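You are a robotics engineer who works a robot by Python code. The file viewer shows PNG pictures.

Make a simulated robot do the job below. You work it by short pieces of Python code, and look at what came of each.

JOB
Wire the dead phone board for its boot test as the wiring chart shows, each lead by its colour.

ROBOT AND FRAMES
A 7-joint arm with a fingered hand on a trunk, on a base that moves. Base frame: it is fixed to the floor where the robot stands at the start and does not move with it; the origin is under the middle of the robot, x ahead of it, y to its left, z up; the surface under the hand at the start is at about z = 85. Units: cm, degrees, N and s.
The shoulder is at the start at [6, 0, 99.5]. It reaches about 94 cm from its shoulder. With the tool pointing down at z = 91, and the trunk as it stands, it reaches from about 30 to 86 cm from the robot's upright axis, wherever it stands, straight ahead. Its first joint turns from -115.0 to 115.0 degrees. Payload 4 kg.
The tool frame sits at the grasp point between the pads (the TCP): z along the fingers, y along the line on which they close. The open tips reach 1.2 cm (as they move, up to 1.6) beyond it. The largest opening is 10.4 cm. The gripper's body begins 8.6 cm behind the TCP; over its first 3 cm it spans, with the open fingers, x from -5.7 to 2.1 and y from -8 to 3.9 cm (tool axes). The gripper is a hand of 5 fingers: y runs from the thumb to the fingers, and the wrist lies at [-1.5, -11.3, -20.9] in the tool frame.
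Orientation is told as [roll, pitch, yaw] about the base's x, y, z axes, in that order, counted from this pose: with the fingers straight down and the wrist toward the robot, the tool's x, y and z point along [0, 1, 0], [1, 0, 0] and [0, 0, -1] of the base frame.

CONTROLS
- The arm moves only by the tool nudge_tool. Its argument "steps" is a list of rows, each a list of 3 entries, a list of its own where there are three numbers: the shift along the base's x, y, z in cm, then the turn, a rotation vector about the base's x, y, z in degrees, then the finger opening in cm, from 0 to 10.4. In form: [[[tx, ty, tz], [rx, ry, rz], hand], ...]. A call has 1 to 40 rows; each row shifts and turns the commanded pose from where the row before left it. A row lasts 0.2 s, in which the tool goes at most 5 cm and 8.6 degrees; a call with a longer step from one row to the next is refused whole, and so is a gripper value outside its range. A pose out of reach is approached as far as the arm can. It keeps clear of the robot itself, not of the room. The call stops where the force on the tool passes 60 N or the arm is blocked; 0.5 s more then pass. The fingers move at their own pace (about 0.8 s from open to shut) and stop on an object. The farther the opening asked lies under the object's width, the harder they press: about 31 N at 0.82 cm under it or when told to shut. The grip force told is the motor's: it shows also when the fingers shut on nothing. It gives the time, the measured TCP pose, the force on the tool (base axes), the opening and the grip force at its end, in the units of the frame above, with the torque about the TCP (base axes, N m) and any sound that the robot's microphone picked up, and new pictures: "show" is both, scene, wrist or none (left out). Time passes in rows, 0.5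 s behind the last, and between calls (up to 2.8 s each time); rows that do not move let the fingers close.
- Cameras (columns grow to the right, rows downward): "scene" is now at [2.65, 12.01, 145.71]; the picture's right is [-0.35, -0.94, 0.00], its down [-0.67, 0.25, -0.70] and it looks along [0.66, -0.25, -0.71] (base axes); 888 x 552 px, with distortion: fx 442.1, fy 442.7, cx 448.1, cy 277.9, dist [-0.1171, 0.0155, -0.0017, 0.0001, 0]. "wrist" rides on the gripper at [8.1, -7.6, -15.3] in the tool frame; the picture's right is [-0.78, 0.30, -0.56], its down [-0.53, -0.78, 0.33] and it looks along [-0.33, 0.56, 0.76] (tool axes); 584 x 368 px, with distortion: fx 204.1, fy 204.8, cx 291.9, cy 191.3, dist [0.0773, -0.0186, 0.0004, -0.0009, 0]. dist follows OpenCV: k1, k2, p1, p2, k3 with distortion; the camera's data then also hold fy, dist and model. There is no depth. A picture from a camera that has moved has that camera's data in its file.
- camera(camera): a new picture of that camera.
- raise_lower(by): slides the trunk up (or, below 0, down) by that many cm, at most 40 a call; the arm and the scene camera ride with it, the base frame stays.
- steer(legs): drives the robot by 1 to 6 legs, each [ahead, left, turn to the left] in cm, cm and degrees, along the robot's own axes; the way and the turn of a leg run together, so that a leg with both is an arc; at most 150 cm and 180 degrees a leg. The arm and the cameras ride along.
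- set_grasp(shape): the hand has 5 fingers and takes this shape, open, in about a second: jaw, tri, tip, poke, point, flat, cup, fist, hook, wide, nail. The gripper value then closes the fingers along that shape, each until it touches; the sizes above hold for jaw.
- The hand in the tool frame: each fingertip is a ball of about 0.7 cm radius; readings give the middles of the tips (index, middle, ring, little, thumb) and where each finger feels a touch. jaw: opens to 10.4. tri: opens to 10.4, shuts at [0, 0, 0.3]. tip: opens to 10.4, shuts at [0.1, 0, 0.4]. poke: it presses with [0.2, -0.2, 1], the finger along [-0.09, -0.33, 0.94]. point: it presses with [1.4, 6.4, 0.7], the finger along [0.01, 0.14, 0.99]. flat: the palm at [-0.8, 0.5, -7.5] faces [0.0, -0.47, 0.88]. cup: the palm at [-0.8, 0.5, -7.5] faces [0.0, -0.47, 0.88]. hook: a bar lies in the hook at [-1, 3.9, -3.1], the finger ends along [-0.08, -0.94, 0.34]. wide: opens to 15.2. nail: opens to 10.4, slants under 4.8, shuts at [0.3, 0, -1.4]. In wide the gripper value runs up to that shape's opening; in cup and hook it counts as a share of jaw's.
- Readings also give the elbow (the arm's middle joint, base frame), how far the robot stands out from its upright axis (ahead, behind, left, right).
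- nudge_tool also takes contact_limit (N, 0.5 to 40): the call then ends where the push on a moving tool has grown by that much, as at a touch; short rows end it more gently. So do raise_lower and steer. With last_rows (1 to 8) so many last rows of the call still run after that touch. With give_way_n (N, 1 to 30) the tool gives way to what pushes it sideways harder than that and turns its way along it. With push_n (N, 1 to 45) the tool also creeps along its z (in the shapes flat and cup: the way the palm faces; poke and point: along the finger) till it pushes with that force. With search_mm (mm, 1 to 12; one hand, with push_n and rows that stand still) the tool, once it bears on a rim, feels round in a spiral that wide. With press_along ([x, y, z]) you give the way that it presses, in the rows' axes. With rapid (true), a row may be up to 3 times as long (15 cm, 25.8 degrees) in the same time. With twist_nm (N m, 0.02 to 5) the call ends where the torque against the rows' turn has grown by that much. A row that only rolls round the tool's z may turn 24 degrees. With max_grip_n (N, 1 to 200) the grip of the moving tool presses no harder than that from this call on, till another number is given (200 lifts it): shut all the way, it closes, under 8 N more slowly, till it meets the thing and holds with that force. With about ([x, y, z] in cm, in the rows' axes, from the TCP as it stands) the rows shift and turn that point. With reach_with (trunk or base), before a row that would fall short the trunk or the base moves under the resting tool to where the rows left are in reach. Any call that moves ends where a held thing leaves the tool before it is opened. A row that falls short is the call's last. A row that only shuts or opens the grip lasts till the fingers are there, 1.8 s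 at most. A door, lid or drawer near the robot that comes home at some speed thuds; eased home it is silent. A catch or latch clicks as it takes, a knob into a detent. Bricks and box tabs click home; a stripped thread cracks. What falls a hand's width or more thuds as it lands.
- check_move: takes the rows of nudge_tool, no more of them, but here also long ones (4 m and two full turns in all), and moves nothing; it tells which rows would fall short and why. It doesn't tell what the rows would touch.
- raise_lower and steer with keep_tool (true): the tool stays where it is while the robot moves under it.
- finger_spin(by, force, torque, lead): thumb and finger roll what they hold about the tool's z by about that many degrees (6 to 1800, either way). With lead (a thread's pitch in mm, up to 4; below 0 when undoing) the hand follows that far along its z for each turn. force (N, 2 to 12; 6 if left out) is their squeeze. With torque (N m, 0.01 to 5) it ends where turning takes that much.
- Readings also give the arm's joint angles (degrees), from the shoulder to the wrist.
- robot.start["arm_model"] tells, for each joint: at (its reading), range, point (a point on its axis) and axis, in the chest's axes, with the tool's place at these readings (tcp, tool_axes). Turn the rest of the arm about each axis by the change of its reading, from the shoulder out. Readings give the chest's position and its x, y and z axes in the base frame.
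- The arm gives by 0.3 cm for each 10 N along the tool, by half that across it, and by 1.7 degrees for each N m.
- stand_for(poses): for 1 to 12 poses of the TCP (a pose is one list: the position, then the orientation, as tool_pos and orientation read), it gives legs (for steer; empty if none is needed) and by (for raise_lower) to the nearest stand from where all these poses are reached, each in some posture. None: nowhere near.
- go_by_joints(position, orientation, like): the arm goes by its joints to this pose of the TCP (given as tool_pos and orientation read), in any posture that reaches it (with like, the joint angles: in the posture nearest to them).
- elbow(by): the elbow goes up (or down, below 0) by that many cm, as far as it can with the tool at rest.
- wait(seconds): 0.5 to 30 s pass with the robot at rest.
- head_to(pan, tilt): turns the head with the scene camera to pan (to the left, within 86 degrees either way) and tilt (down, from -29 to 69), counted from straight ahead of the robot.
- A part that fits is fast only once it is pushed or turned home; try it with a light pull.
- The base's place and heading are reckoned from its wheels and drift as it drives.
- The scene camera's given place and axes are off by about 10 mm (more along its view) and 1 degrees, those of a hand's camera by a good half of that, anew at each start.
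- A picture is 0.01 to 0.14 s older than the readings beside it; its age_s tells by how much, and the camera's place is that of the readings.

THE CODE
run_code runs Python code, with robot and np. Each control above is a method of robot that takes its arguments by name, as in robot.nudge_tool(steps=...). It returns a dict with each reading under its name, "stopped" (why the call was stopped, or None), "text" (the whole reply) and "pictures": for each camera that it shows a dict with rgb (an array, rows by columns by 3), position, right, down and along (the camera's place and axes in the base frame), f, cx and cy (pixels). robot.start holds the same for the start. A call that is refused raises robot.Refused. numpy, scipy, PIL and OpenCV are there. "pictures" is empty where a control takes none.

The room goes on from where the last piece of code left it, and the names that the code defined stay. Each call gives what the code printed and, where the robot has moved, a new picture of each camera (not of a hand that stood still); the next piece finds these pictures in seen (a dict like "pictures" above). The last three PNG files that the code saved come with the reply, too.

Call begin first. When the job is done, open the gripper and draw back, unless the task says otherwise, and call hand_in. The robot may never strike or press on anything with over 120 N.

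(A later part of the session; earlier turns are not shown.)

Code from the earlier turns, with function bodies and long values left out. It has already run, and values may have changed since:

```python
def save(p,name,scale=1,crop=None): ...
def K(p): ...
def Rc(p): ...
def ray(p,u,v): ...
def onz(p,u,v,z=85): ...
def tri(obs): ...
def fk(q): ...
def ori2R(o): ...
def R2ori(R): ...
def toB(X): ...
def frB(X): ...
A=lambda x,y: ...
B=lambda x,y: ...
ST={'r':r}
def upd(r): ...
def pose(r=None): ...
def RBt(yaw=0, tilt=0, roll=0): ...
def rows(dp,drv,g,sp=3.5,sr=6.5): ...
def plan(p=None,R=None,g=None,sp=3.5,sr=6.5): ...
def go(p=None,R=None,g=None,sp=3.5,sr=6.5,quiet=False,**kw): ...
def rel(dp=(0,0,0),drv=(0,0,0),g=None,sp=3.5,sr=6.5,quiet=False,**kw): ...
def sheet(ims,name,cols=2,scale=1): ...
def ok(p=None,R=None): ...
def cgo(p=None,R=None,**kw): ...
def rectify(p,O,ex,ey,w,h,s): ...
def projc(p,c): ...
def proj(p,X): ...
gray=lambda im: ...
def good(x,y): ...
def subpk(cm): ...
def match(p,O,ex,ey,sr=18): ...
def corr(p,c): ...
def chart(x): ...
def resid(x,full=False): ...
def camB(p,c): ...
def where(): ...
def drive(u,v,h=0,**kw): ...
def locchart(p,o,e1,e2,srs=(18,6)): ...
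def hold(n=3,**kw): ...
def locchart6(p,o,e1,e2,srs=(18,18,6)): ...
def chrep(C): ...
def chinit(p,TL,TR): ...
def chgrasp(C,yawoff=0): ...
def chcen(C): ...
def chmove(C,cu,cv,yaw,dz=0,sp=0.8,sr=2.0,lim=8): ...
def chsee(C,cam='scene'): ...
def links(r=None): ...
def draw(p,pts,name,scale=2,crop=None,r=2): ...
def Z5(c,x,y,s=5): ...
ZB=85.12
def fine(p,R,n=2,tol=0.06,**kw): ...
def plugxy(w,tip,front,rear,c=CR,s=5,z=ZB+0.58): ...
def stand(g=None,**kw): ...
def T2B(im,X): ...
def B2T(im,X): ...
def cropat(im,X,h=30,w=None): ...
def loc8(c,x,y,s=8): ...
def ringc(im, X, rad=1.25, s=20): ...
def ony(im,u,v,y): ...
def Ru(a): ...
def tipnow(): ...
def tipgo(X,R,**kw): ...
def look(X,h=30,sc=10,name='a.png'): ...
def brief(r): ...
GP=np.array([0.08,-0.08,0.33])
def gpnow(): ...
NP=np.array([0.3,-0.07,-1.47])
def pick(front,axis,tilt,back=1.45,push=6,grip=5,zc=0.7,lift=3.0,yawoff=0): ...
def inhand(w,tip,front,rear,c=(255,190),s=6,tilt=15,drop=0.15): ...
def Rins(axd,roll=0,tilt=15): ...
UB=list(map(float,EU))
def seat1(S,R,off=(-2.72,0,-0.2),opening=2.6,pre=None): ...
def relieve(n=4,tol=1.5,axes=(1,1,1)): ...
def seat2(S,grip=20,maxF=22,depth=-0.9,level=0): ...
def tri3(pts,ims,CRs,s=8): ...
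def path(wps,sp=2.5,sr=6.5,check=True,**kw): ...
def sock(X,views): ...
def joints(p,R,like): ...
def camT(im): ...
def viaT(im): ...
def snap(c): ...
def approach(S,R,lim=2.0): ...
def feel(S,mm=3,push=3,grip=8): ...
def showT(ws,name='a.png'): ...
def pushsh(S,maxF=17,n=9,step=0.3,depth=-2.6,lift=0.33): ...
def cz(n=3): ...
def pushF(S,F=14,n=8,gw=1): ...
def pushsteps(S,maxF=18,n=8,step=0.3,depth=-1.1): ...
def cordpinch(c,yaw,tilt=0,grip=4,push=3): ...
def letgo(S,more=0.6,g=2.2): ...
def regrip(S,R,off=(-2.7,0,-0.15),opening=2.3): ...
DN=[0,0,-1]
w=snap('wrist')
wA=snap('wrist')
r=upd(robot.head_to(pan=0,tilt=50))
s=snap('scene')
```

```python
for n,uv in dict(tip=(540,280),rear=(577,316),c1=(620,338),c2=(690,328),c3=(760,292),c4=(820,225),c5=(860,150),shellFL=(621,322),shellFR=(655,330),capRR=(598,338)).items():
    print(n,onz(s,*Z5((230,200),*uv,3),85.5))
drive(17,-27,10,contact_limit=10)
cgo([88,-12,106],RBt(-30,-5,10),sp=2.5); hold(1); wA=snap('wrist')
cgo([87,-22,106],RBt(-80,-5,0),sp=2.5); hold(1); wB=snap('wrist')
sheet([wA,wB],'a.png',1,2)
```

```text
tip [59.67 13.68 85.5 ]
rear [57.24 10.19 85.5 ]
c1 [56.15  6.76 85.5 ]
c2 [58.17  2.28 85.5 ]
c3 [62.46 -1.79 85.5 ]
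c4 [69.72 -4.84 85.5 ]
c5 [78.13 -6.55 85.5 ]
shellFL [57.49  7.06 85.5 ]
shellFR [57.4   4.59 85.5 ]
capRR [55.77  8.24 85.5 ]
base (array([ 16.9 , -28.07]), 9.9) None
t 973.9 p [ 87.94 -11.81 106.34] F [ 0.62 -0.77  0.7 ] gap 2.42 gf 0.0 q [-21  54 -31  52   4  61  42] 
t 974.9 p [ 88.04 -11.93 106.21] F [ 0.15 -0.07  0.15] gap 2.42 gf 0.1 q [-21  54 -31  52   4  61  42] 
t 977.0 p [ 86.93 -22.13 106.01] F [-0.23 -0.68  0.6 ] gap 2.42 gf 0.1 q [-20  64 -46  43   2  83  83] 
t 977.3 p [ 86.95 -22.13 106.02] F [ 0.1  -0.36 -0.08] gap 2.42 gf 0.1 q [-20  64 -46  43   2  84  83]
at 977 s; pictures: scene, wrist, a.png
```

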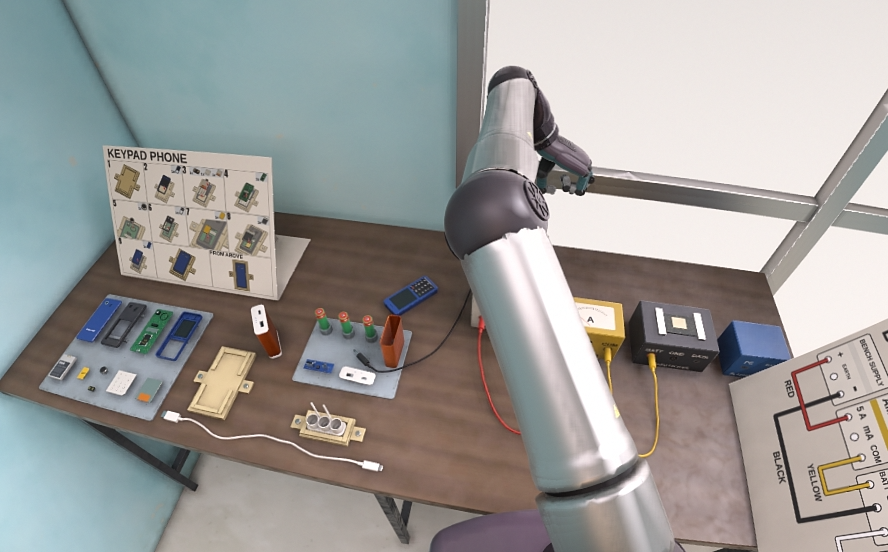

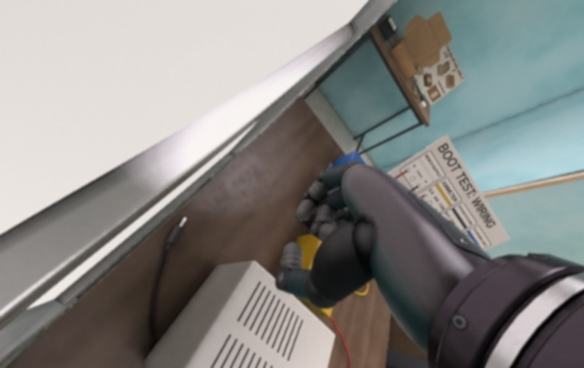

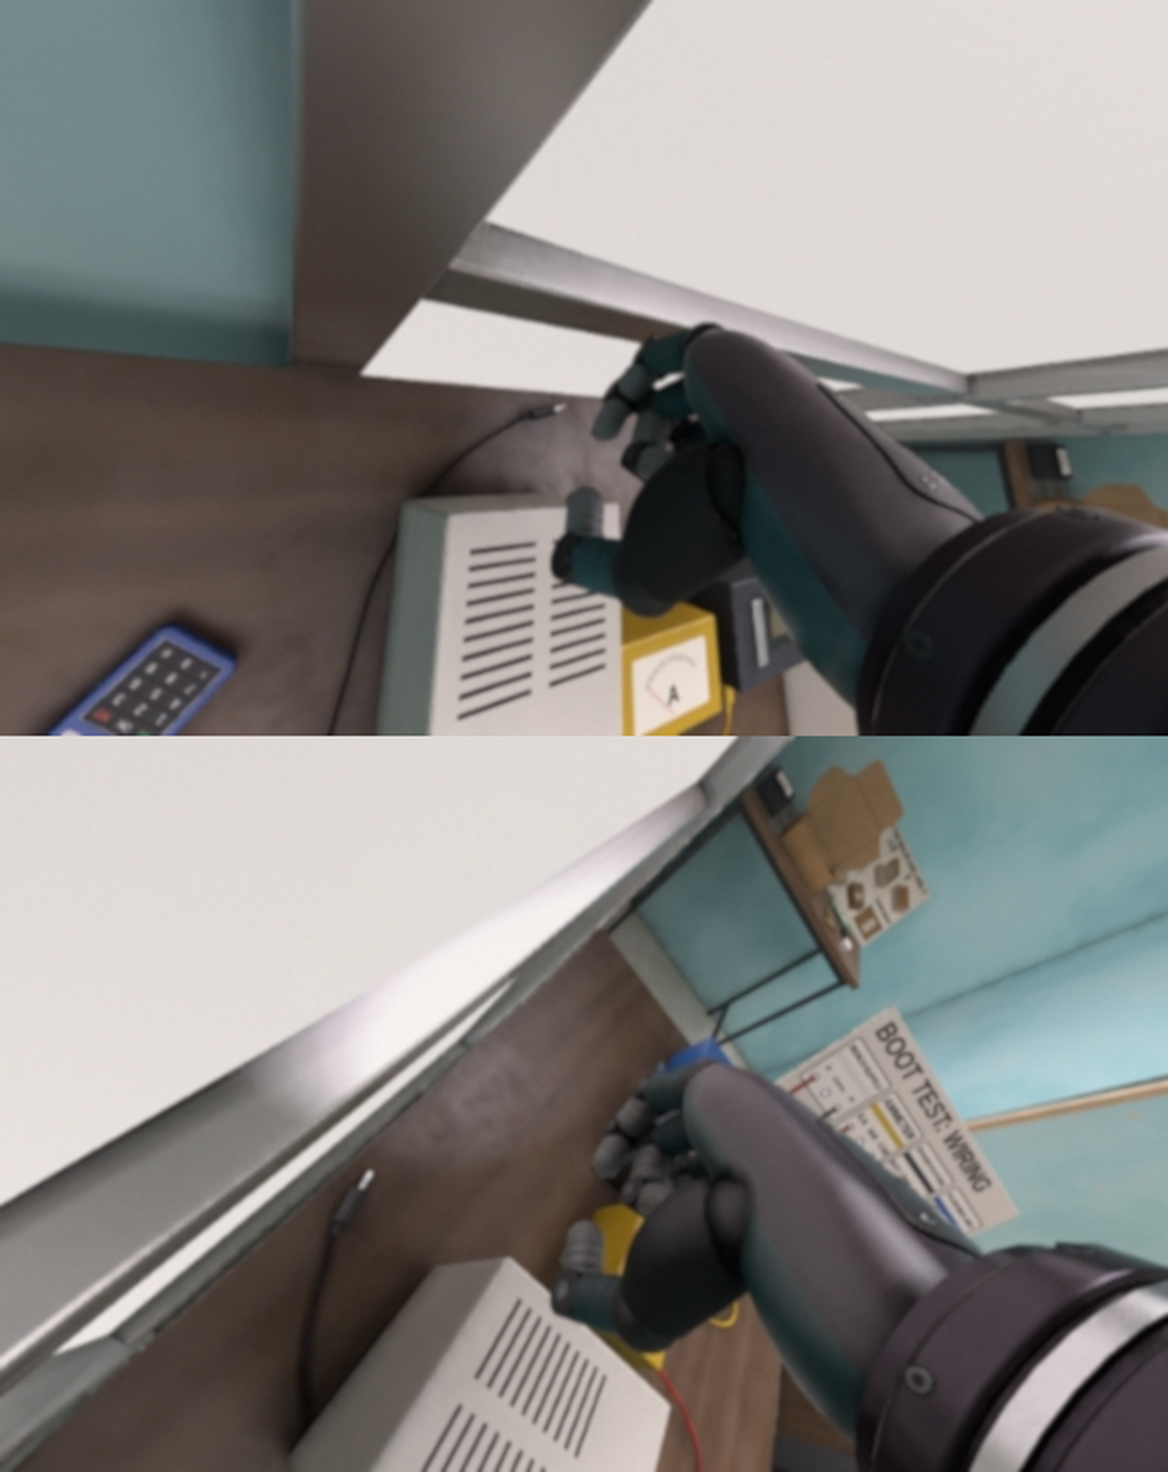

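```python
print('trail plug',onz(wB,184,218,85.7),onz(wB,171,243,85.7),'entry',onz(wB,152,346,85.3),'corner',onz(wB,146,360,85.5))
cgo([76,-15,108],RBt(-70,5),sp=2)
drive(5,-24,15,contact_limit=10)
rel(g=1.6)
cgo([62,-3,101],RBt(-105,10),sp=2,sr=5); hold(1); print(links()[3])
w=snap('wrist'); save(draw(w,[[62.46,-1.79,85.3],[64,-2.7,85.3],[69.7,-4.84,85.3]],None,2),'a.png')
```

```text
trail plug [ 93.95 -23.78  85.7 ] [ 92.74 -19.97  85.7 ] entry [85.7  -9.92 85.3 ] corner [85.32 -8.69 85.5 ]
t 979.3 p [ 75.92 -14.99 107.83] F [-1.05  0.44  0.3 ] gap 2.42 gf 0.1 q [-48  44 -53  83  -3  59  90] 
base (array([  4.76, -24.48]), 15.3) None
t 983.6 p [ 62.82  -6.37 107.87] F [0.17 0.08 0.14] gap 1.72 gf 0.1 q [-48  44 -53  83  -3  59  90] 
t 985.9 p [ 61.92  -2.98 101.04] F [-0.3   0.75  0.4 ] gap 1.64 gf 0.0 q [-44  62 -54  66  11  84 125] 
t 986.1 p [ 61.92  -2.98 101.04] F [0.5  0.49 0.27] gap 1.64 gf 0.0 q [-44  62 -54  66  11  84 125] 
[ 26.68   4.05 131.62]
at 986 s; pictures: scene, wrist, a.png
```

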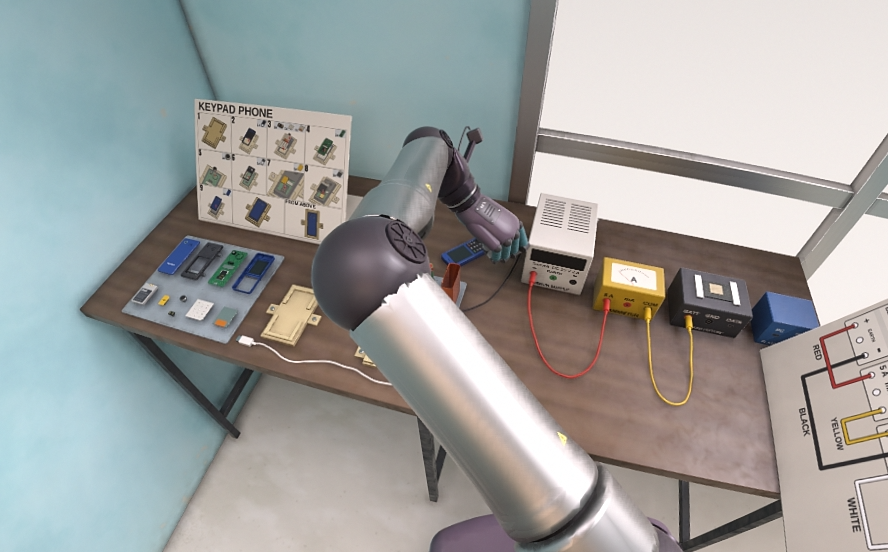

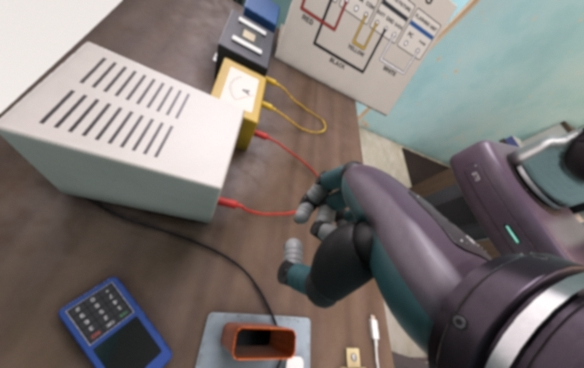

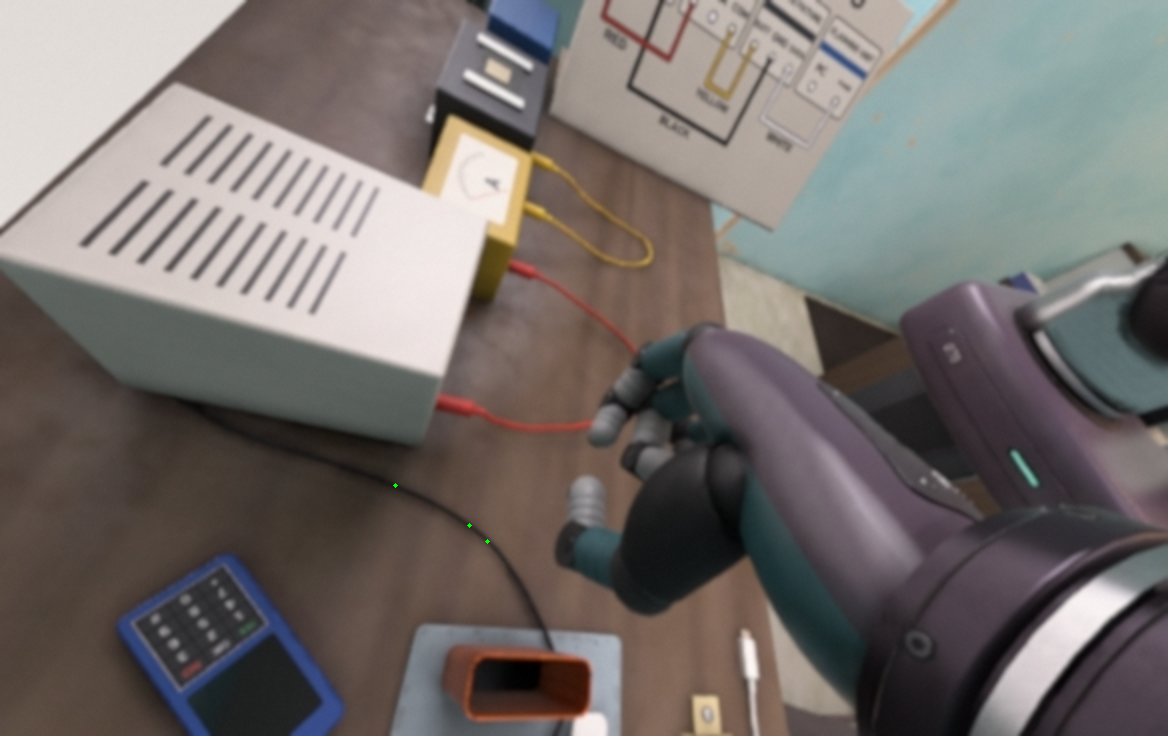

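```python
import inspect
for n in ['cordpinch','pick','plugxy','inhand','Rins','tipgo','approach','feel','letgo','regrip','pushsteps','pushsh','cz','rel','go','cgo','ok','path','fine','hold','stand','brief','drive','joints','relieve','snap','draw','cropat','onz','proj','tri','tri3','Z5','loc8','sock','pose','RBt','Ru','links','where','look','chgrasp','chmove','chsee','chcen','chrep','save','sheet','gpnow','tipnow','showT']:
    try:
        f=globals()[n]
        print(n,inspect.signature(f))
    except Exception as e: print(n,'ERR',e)
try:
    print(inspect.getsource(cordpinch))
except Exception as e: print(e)
s=snap('scene'); w=snap('wrist')
print(type(s), s.keys() if hasattr(s,'keys') else '')
```

```text
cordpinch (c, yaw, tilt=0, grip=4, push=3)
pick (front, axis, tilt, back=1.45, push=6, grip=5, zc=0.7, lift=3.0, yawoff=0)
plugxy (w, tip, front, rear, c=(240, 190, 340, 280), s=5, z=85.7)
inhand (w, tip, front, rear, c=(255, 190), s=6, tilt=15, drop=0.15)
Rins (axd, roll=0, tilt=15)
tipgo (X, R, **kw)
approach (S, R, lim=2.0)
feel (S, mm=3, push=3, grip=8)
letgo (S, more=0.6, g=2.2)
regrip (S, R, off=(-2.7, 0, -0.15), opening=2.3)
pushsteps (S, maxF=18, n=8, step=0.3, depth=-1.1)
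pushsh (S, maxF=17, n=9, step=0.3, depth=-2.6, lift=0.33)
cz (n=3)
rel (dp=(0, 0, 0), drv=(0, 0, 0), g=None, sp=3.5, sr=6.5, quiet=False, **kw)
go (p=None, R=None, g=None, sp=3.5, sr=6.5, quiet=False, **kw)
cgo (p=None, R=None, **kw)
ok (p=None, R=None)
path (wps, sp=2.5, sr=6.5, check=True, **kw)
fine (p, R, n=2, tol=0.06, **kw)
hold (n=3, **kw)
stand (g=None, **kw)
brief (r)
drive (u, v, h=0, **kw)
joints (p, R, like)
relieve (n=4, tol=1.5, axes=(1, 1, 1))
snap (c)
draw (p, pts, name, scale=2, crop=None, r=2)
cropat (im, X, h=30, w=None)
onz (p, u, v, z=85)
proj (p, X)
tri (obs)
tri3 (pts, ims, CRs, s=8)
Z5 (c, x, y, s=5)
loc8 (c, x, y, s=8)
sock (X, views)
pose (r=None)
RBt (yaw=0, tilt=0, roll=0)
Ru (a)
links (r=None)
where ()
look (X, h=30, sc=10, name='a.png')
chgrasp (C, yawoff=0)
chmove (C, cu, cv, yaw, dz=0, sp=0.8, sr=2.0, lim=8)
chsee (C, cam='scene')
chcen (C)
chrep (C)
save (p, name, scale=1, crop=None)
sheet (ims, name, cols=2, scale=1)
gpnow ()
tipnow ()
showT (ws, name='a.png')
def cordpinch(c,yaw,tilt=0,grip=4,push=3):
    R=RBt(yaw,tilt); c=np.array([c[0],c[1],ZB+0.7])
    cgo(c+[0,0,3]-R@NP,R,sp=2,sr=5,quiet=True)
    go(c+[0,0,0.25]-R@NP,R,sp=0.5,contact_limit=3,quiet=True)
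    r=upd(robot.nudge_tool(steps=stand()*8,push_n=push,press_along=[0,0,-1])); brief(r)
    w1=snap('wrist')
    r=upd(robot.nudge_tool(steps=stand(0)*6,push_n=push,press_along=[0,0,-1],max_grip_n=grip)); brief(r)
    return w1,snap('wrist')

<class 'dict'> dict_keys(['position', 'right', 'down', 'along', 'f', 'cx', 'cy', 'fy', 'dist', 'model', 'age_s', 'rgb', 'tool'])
at 986 s; pictures: none, as the robot has not moved
```

```python
print(NP,GP,UB,DN)
save(s,'a.png',2); save(w,'b.png',2)
```

```text
[ 0.3  -0.07 -1.47] [ 0.08 -0.08  0.33] [0.9659258262890683, -0.25881904510252074, 0.0] [0, 0, -1]
at 986 s; pictures: a.png, b.png
```

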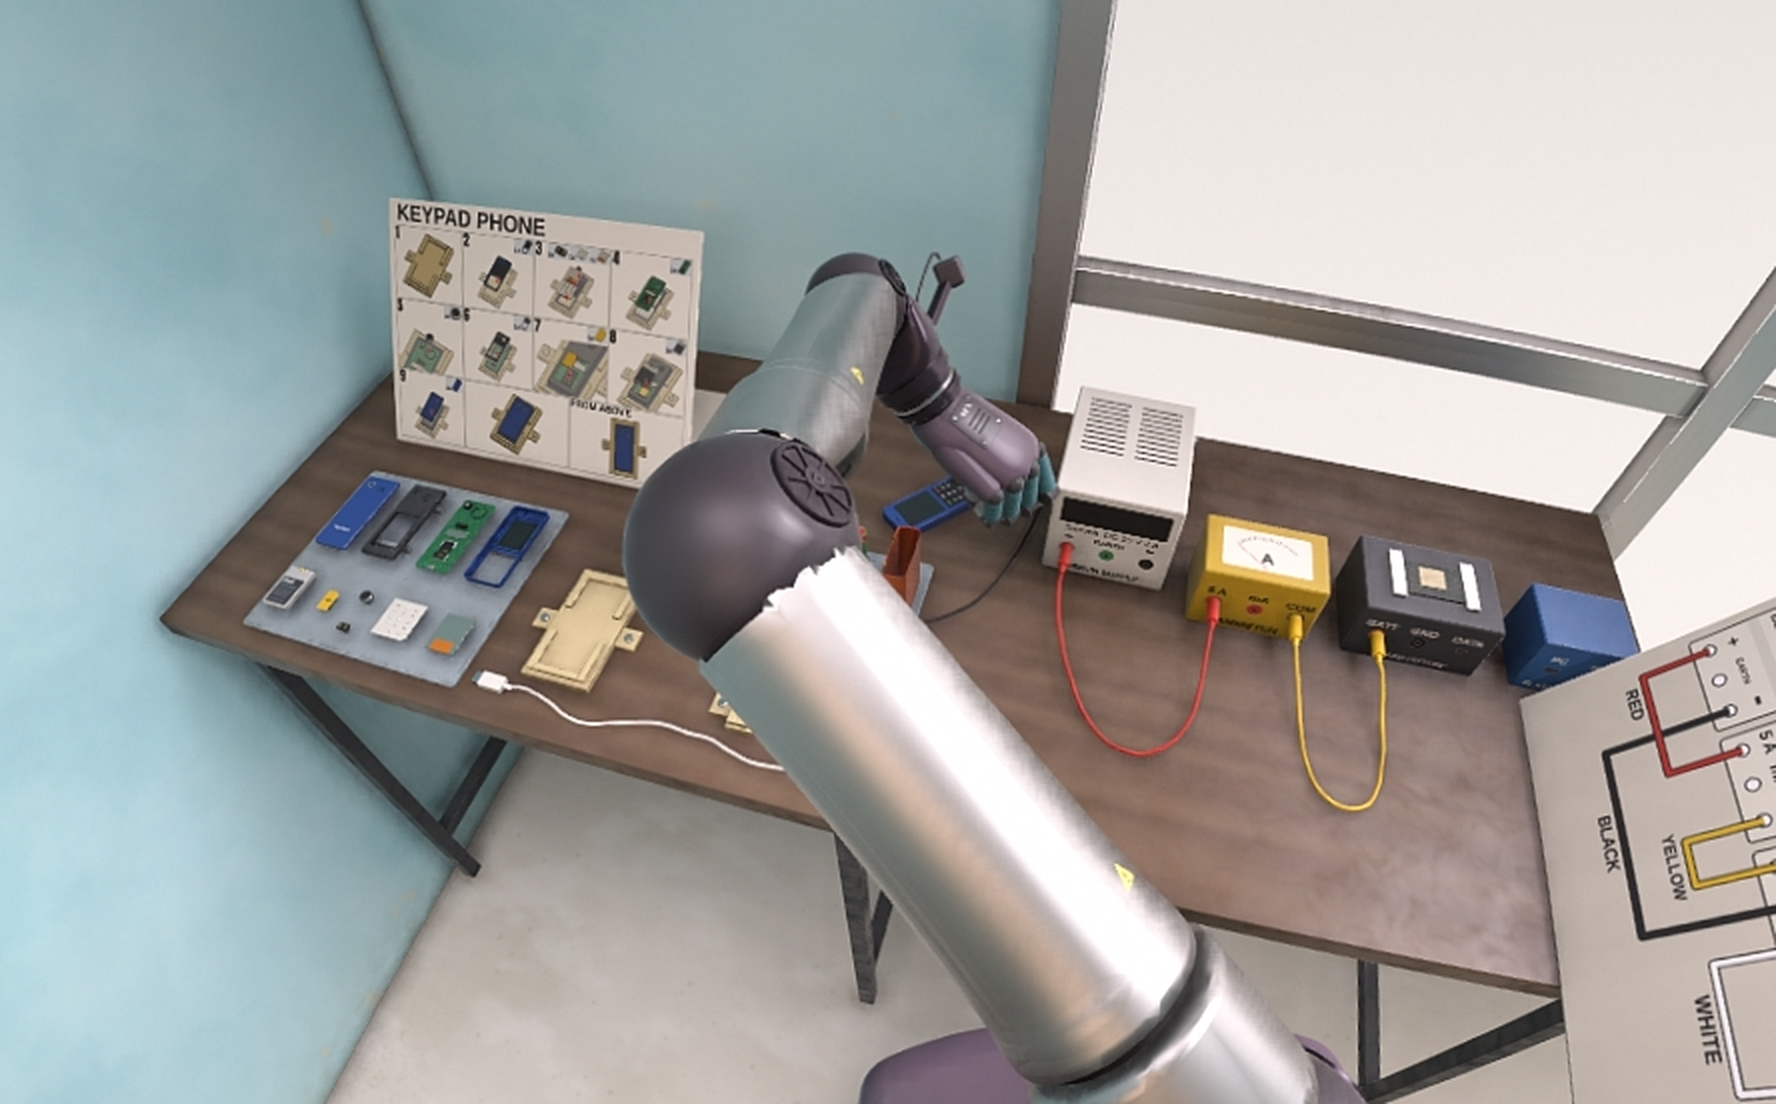

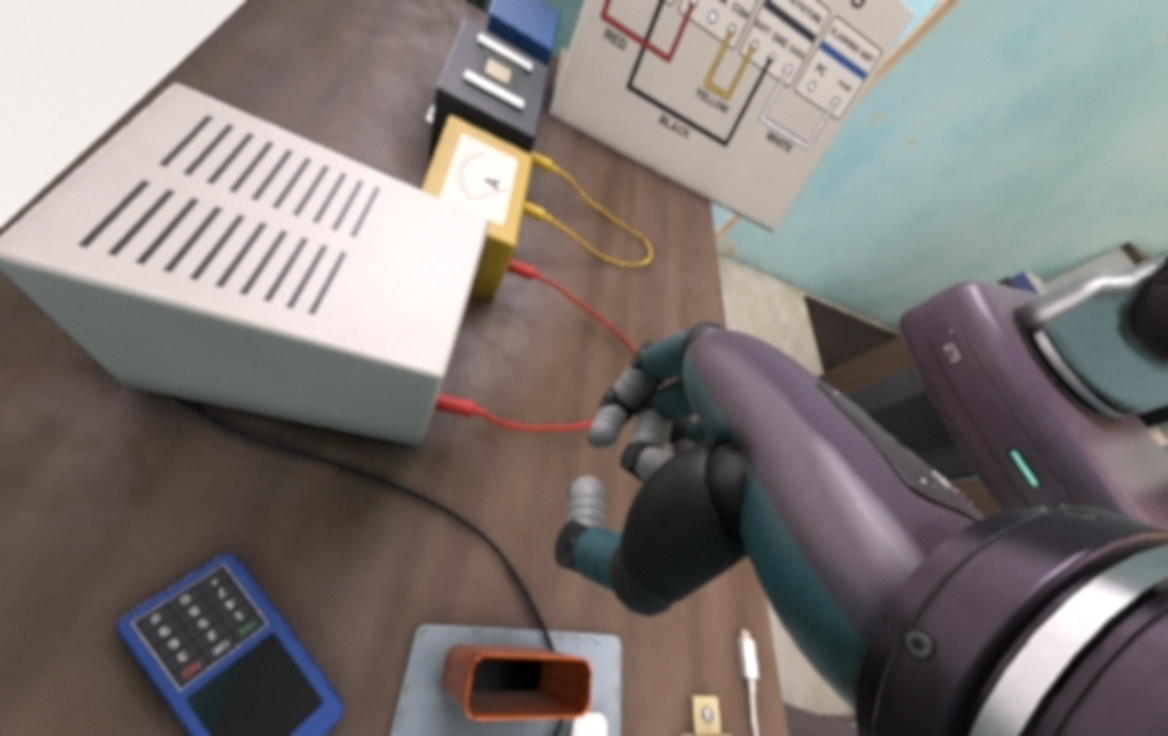

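```python
rel(g=1.6,quiet=True)
R=RBt(-112,3); c=np.array([64,-2.7,ZB+0.7])
cgo(c+[0,0,7]-R@NP,R,sp=1.5,contact_limit=3)
w=snap('wrist'); s=snap('scene')
save(draw(w,[[64,-2.7,ZB+0.2],[62.5,-1.8,ZB+.2],[69.7,-4.8,ZB+.2],[58.2,2.3,ZB+.2]],None,3,(120,100,460,368)),'a.png')
save(s,'b.png',3,(380,180,640,400))
```

```text
t 991.0 p [63.8  -2.58 91.18] F [-0.24  0.14 -1.4 ] gap 1.64 gf 0.0 q [-34  75 -47  52  17  90 130]
at 991 s; pictures: scene, wrist, a.png, b.png
```

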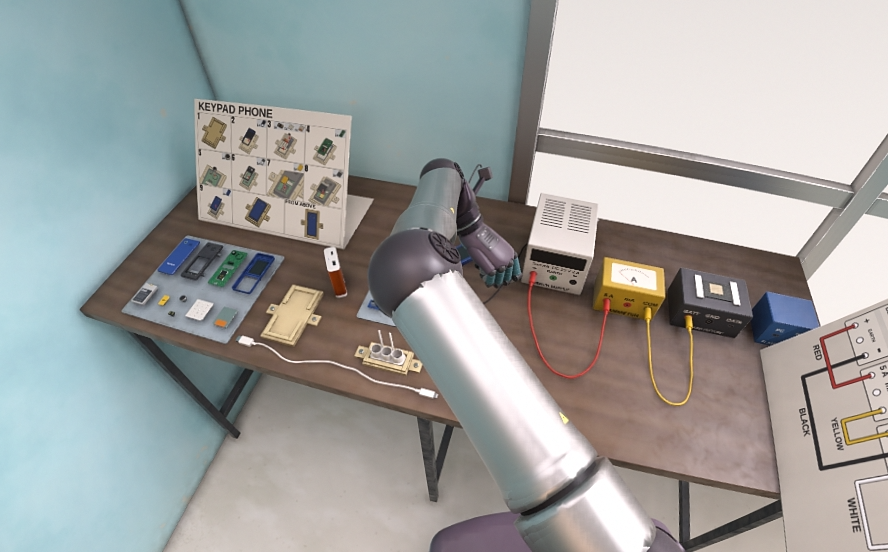

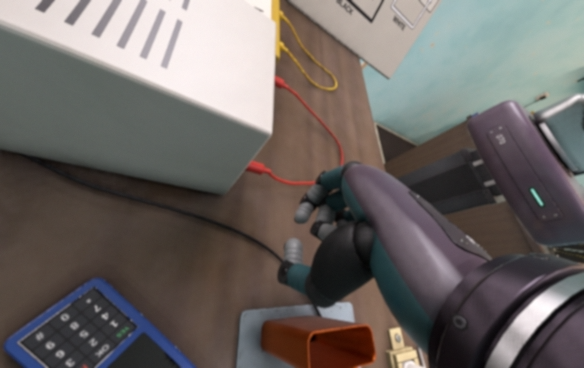

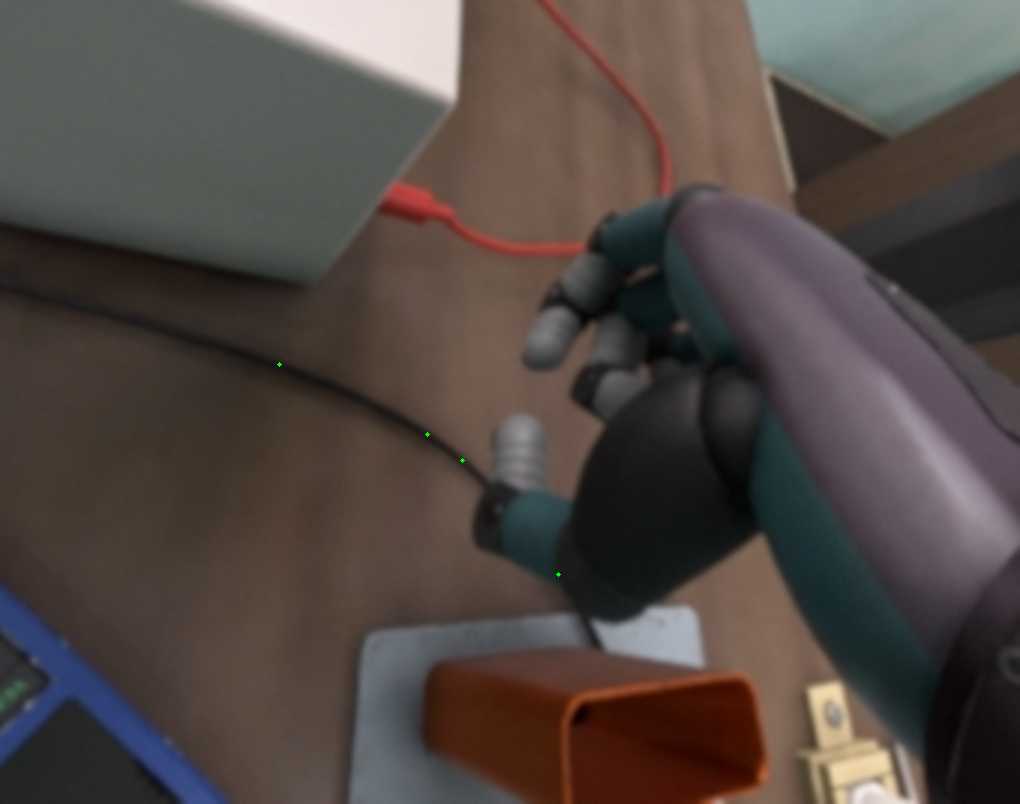

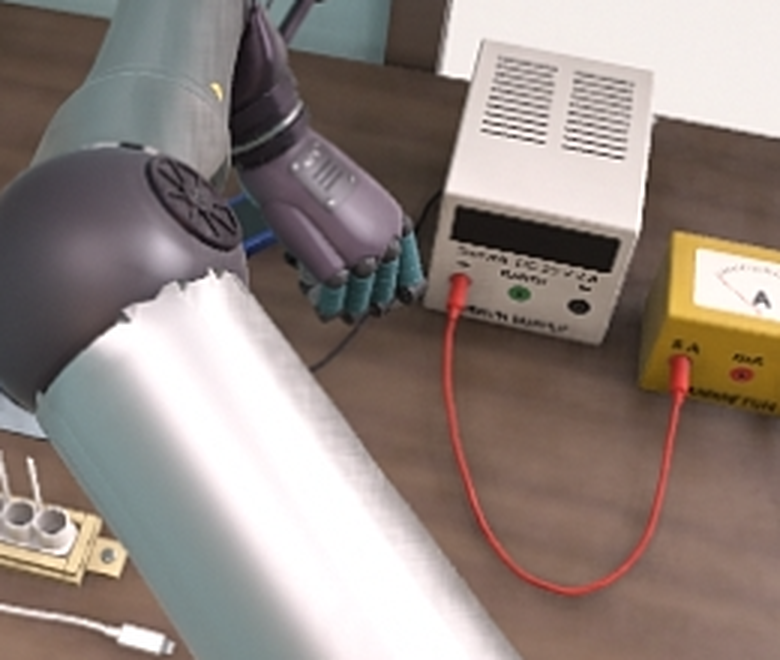

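```python
go(c+[0,0,3]-R@NP,R,sp=0.8,contact_limit=2)
w0=snap('wrist')
w1,w2=cordpinch((64,-2.75),-112,3,grip=8)
sheet([draw(i,[],None,2,(170,130,430,368)) for i in (w0,w1,w2)],'a.png',3)
```

```text
t 992.9 p [63.69 -2.64 87.52] F [-0.33 -0.3   0.2 ] gap 1.64 gf 0.0 q [-33  78 -46  51  18  87 131] 
t 997.1 p [63.79 -3.01 84.16] F [-0.25  0.05  2.02] gap 1.62 gf 0.0 q [-32  81 -45  50  19  85 132]  touch: [[0.45, 1.65, -0.74], -, -, -, -]
t 998.9 p [63.83 -2.79 84.32] F [-0.49 -0.66  2.48] gap 0.0 gf 7.5 q [-32  81 -45  50  19  85 132]  touch: [-, -, -, -, [-0.05, -0.63, -0.75]]
at 999 s; pictures: scene, wrist, a.png
```

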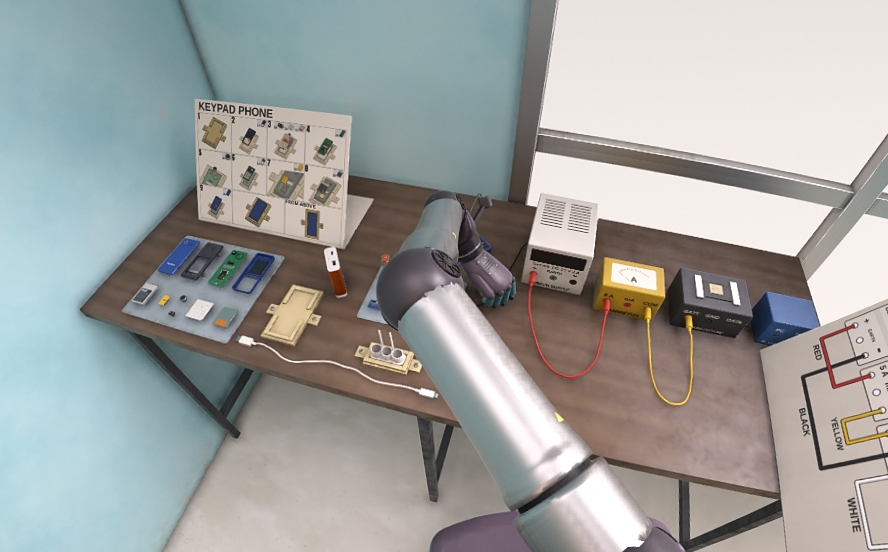

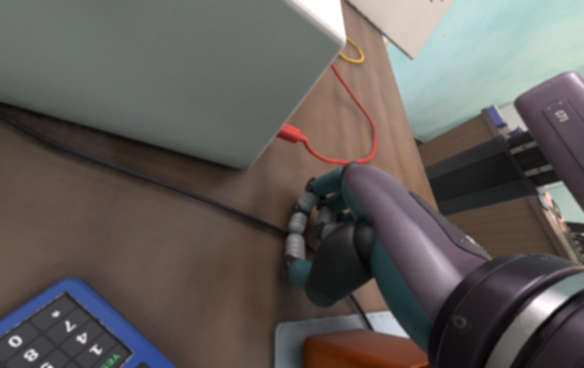

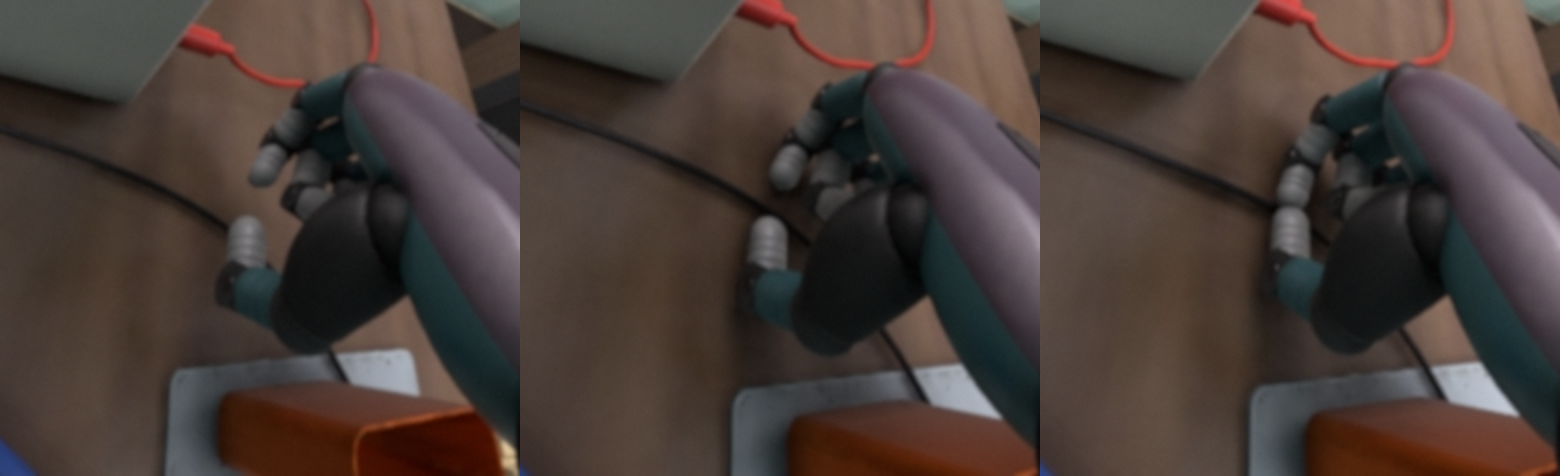

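```python
r=rel([-5,-1.8,0],sp=0.6,push_n=3,press_along=DN)
w3=snap('wrist'); save(w3,'a.png',2)
```

```text
t 1001.3 p [58.86 -4.64 84.36] F [ 1.48 -0.12  3.5 ] gap 0.0 gf 8.3 q [-39  76 -45  67  19  76 131]  touch: [-, -, -, -, [-0.11, -0.6, -0.68]]
at 1001 s; pictures: scene, wrist, a.png
```

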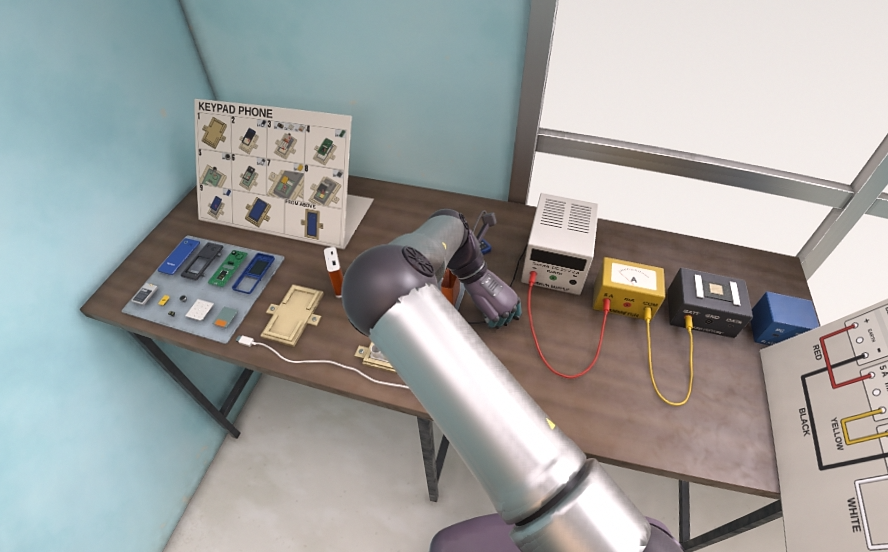

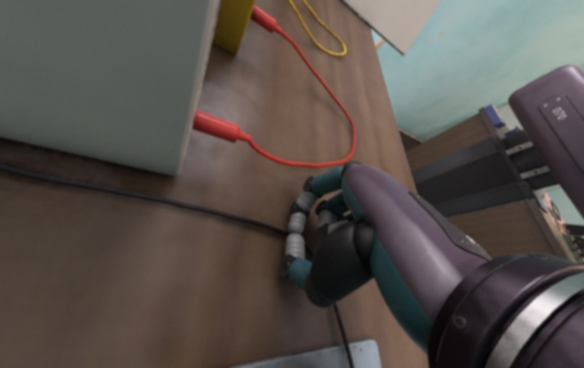

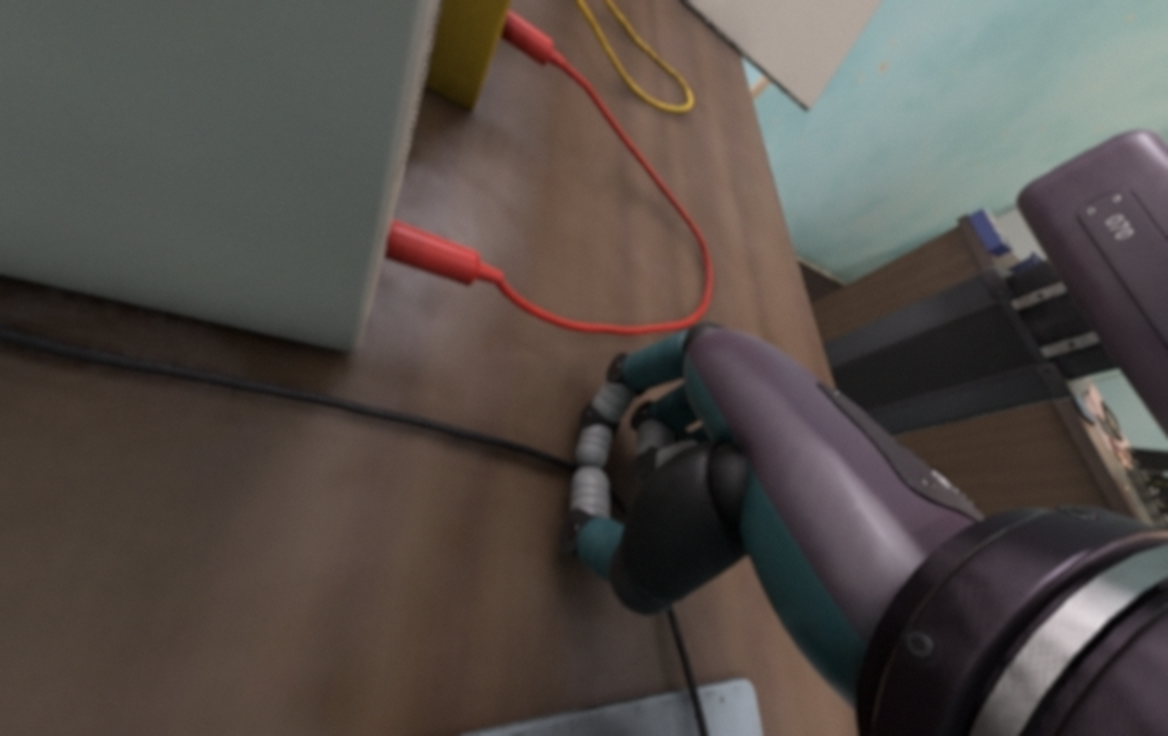

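```python
r=rel([-4,-1.2,0],sp=0.6,push_n=3,press_along=DN)
w3=snap('wrist')
rel([0,0,0.2],g=1.6,quiet=True); rel([0,0,14],sp=1.5)
w4=snap('wrist')
R=RBt(-90,5)
cgo([58,0,106],R,sp=2,sr=4)
w5=snap('wrist')
sheet([draw(i,[],None,1.5) for i in (w3,w4)],'a.png',2); save(w5,'b.png',3)
```

```text
t 1004.3 p [54.9  -6.03 84.31] F [1.47 0.29 2.6 ] gap 0.0 gf 7.7 q [-44  72 -45  78  19  70 131]  touch: [-, -, -, -, [-0.07, -0.64, -0.69]]
t 1007.9 p [54.8  -5.87 98.58] F [-0.35  0.53 -0.1 ] gap 1.59 gf 0.1 q [-47  57 -52  80  12  82 127] 
t 1009.7 p [ 57.95   0.11 105.86] F [ 0.32 -0.02 -0.8 ] gap 1.59 gf 0.1 q [-51  52 -52  72   3  82 115]
at 1010 s; pictures: scene, wrist, a.png, b.png
```

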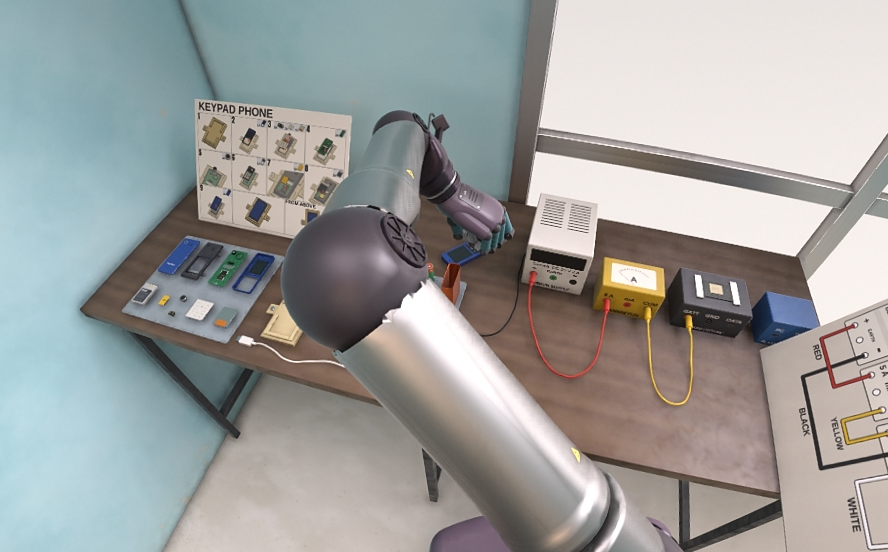

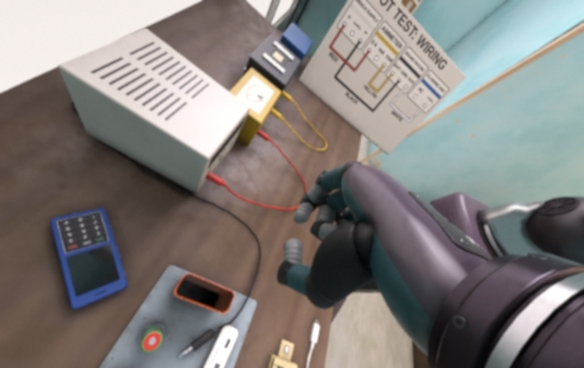

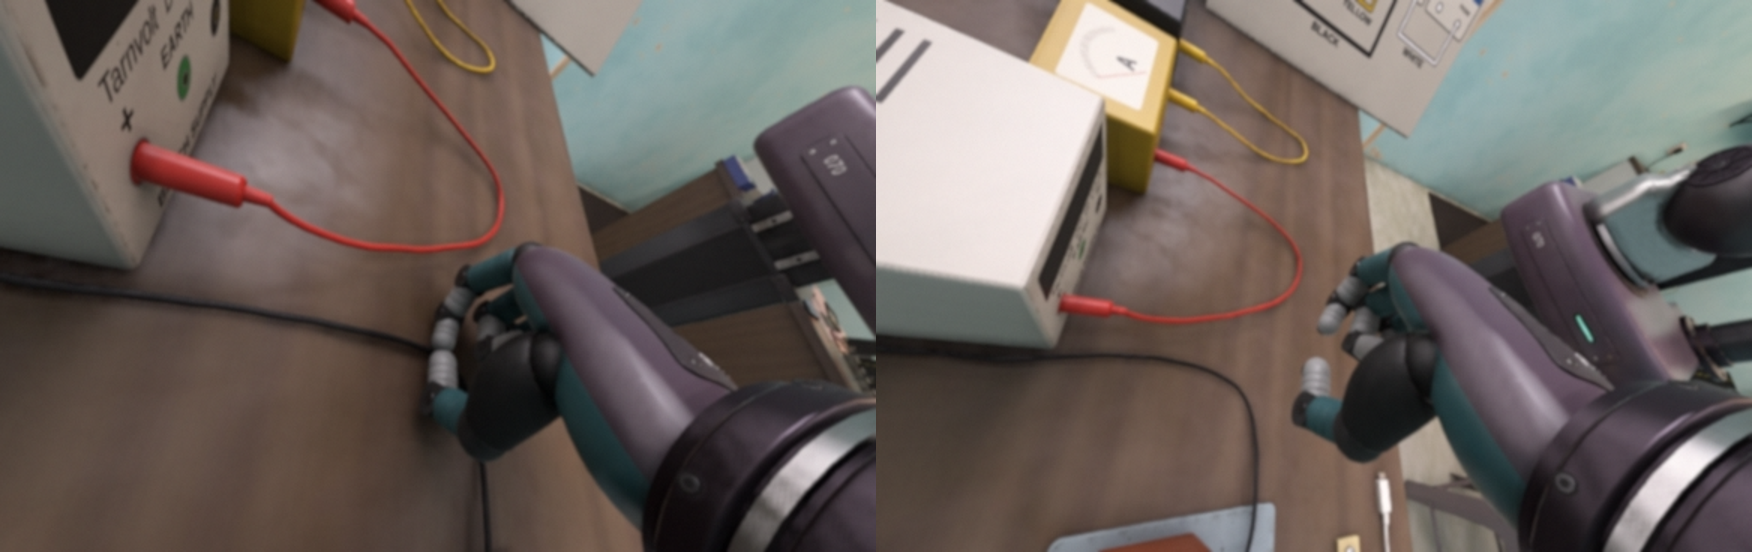

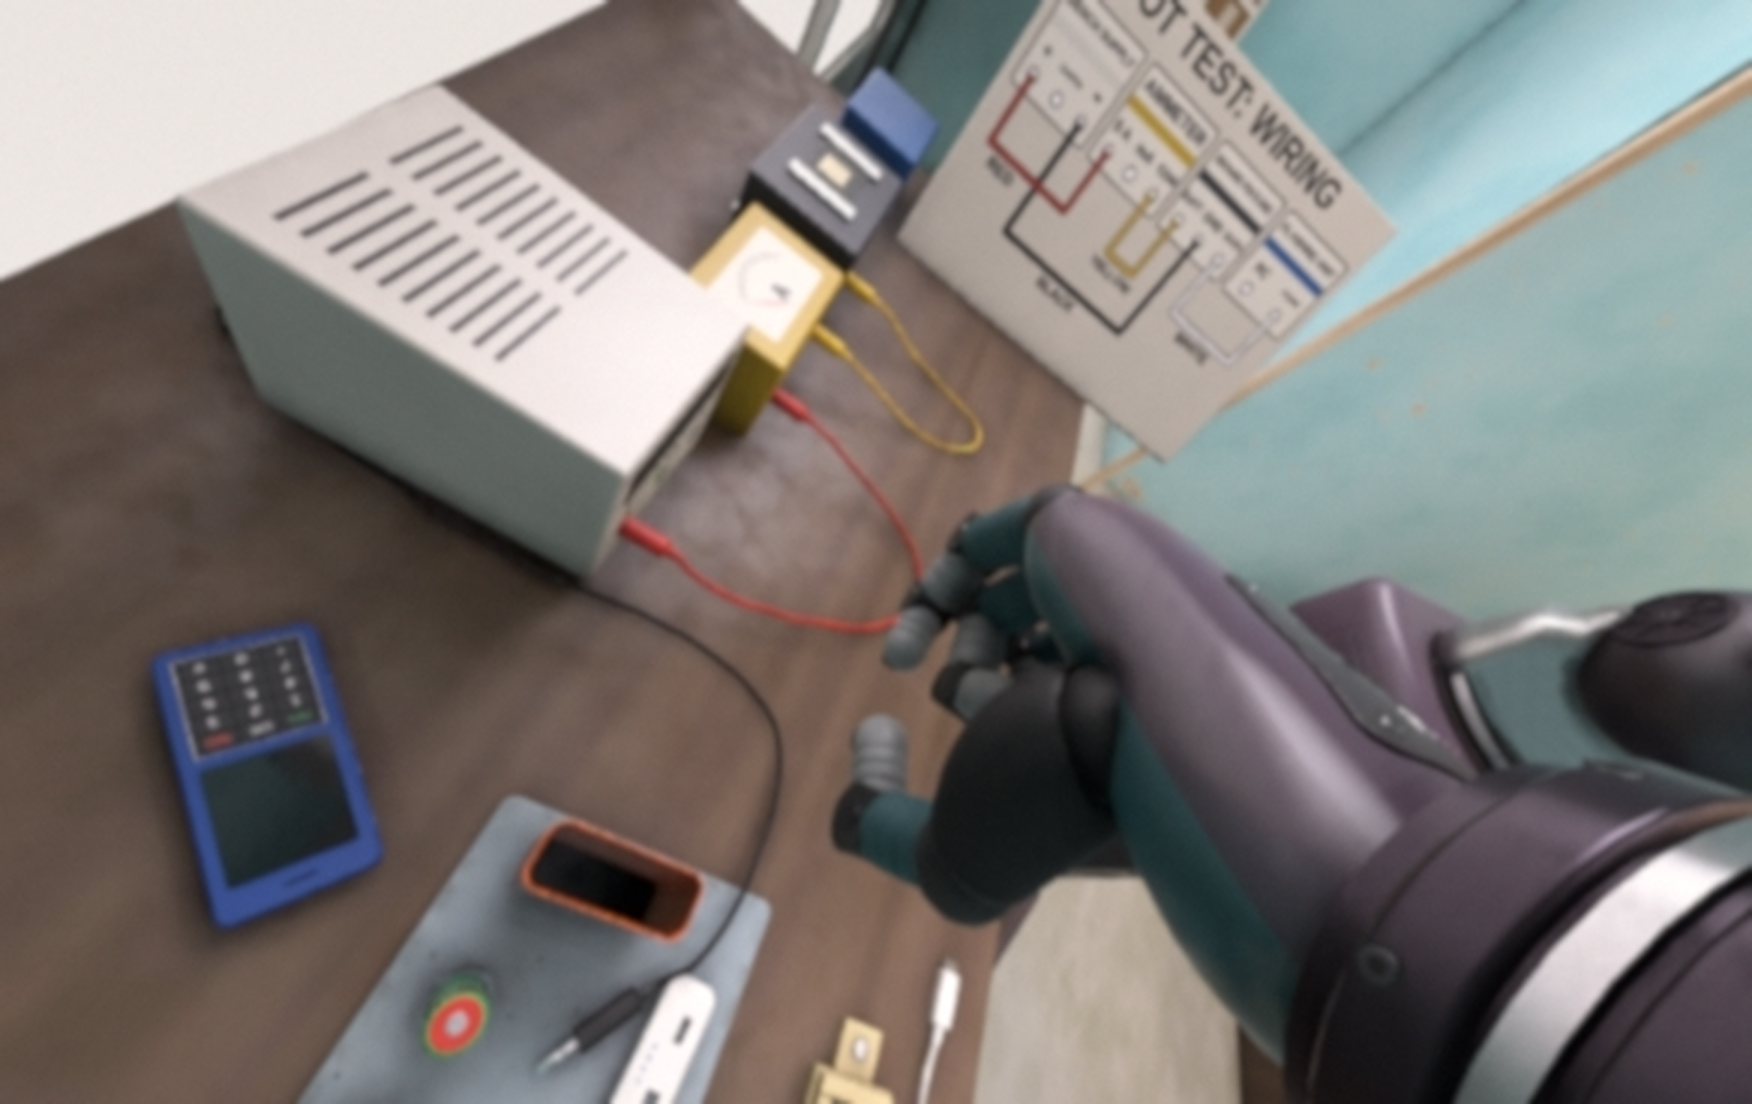

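```python
print([onz(w5,x/3,y/3,ZB+0.2) for x,y in [(420,495),(585,590),(700,645),(775,740),(745,890),(690,970),(645,992)]])
drive(10,-26,15)
R=RBt(-100,10)
cgo([78,-4,106],R,sp=2,sr=4)
w6=snap('wrist'); save(w6,'a.png',3)
```

```text
[array([77.91, -7.8 , 85.32]), array([68.57, -7.26, 85.32]), array([61.3 , -7.51, 85.32]), array([54.45, -4.32, 85.32]), array([52.76,  3.67, 85.32]), array([53.97,  7.73, 85.32]), array([55.66,  9.08, 85.32])]
base (array([ 10.85, -25.93]), 14.9) None
t 1013.3 p [ 78.02  -3.81 105.9 ] F [-0.44  0.09  0.4 ] gap 1.59 gf 0.1 q [-25  71 -49  29   9  99 119]
at 1013 s; pictures: scene, wrist, a.png
```

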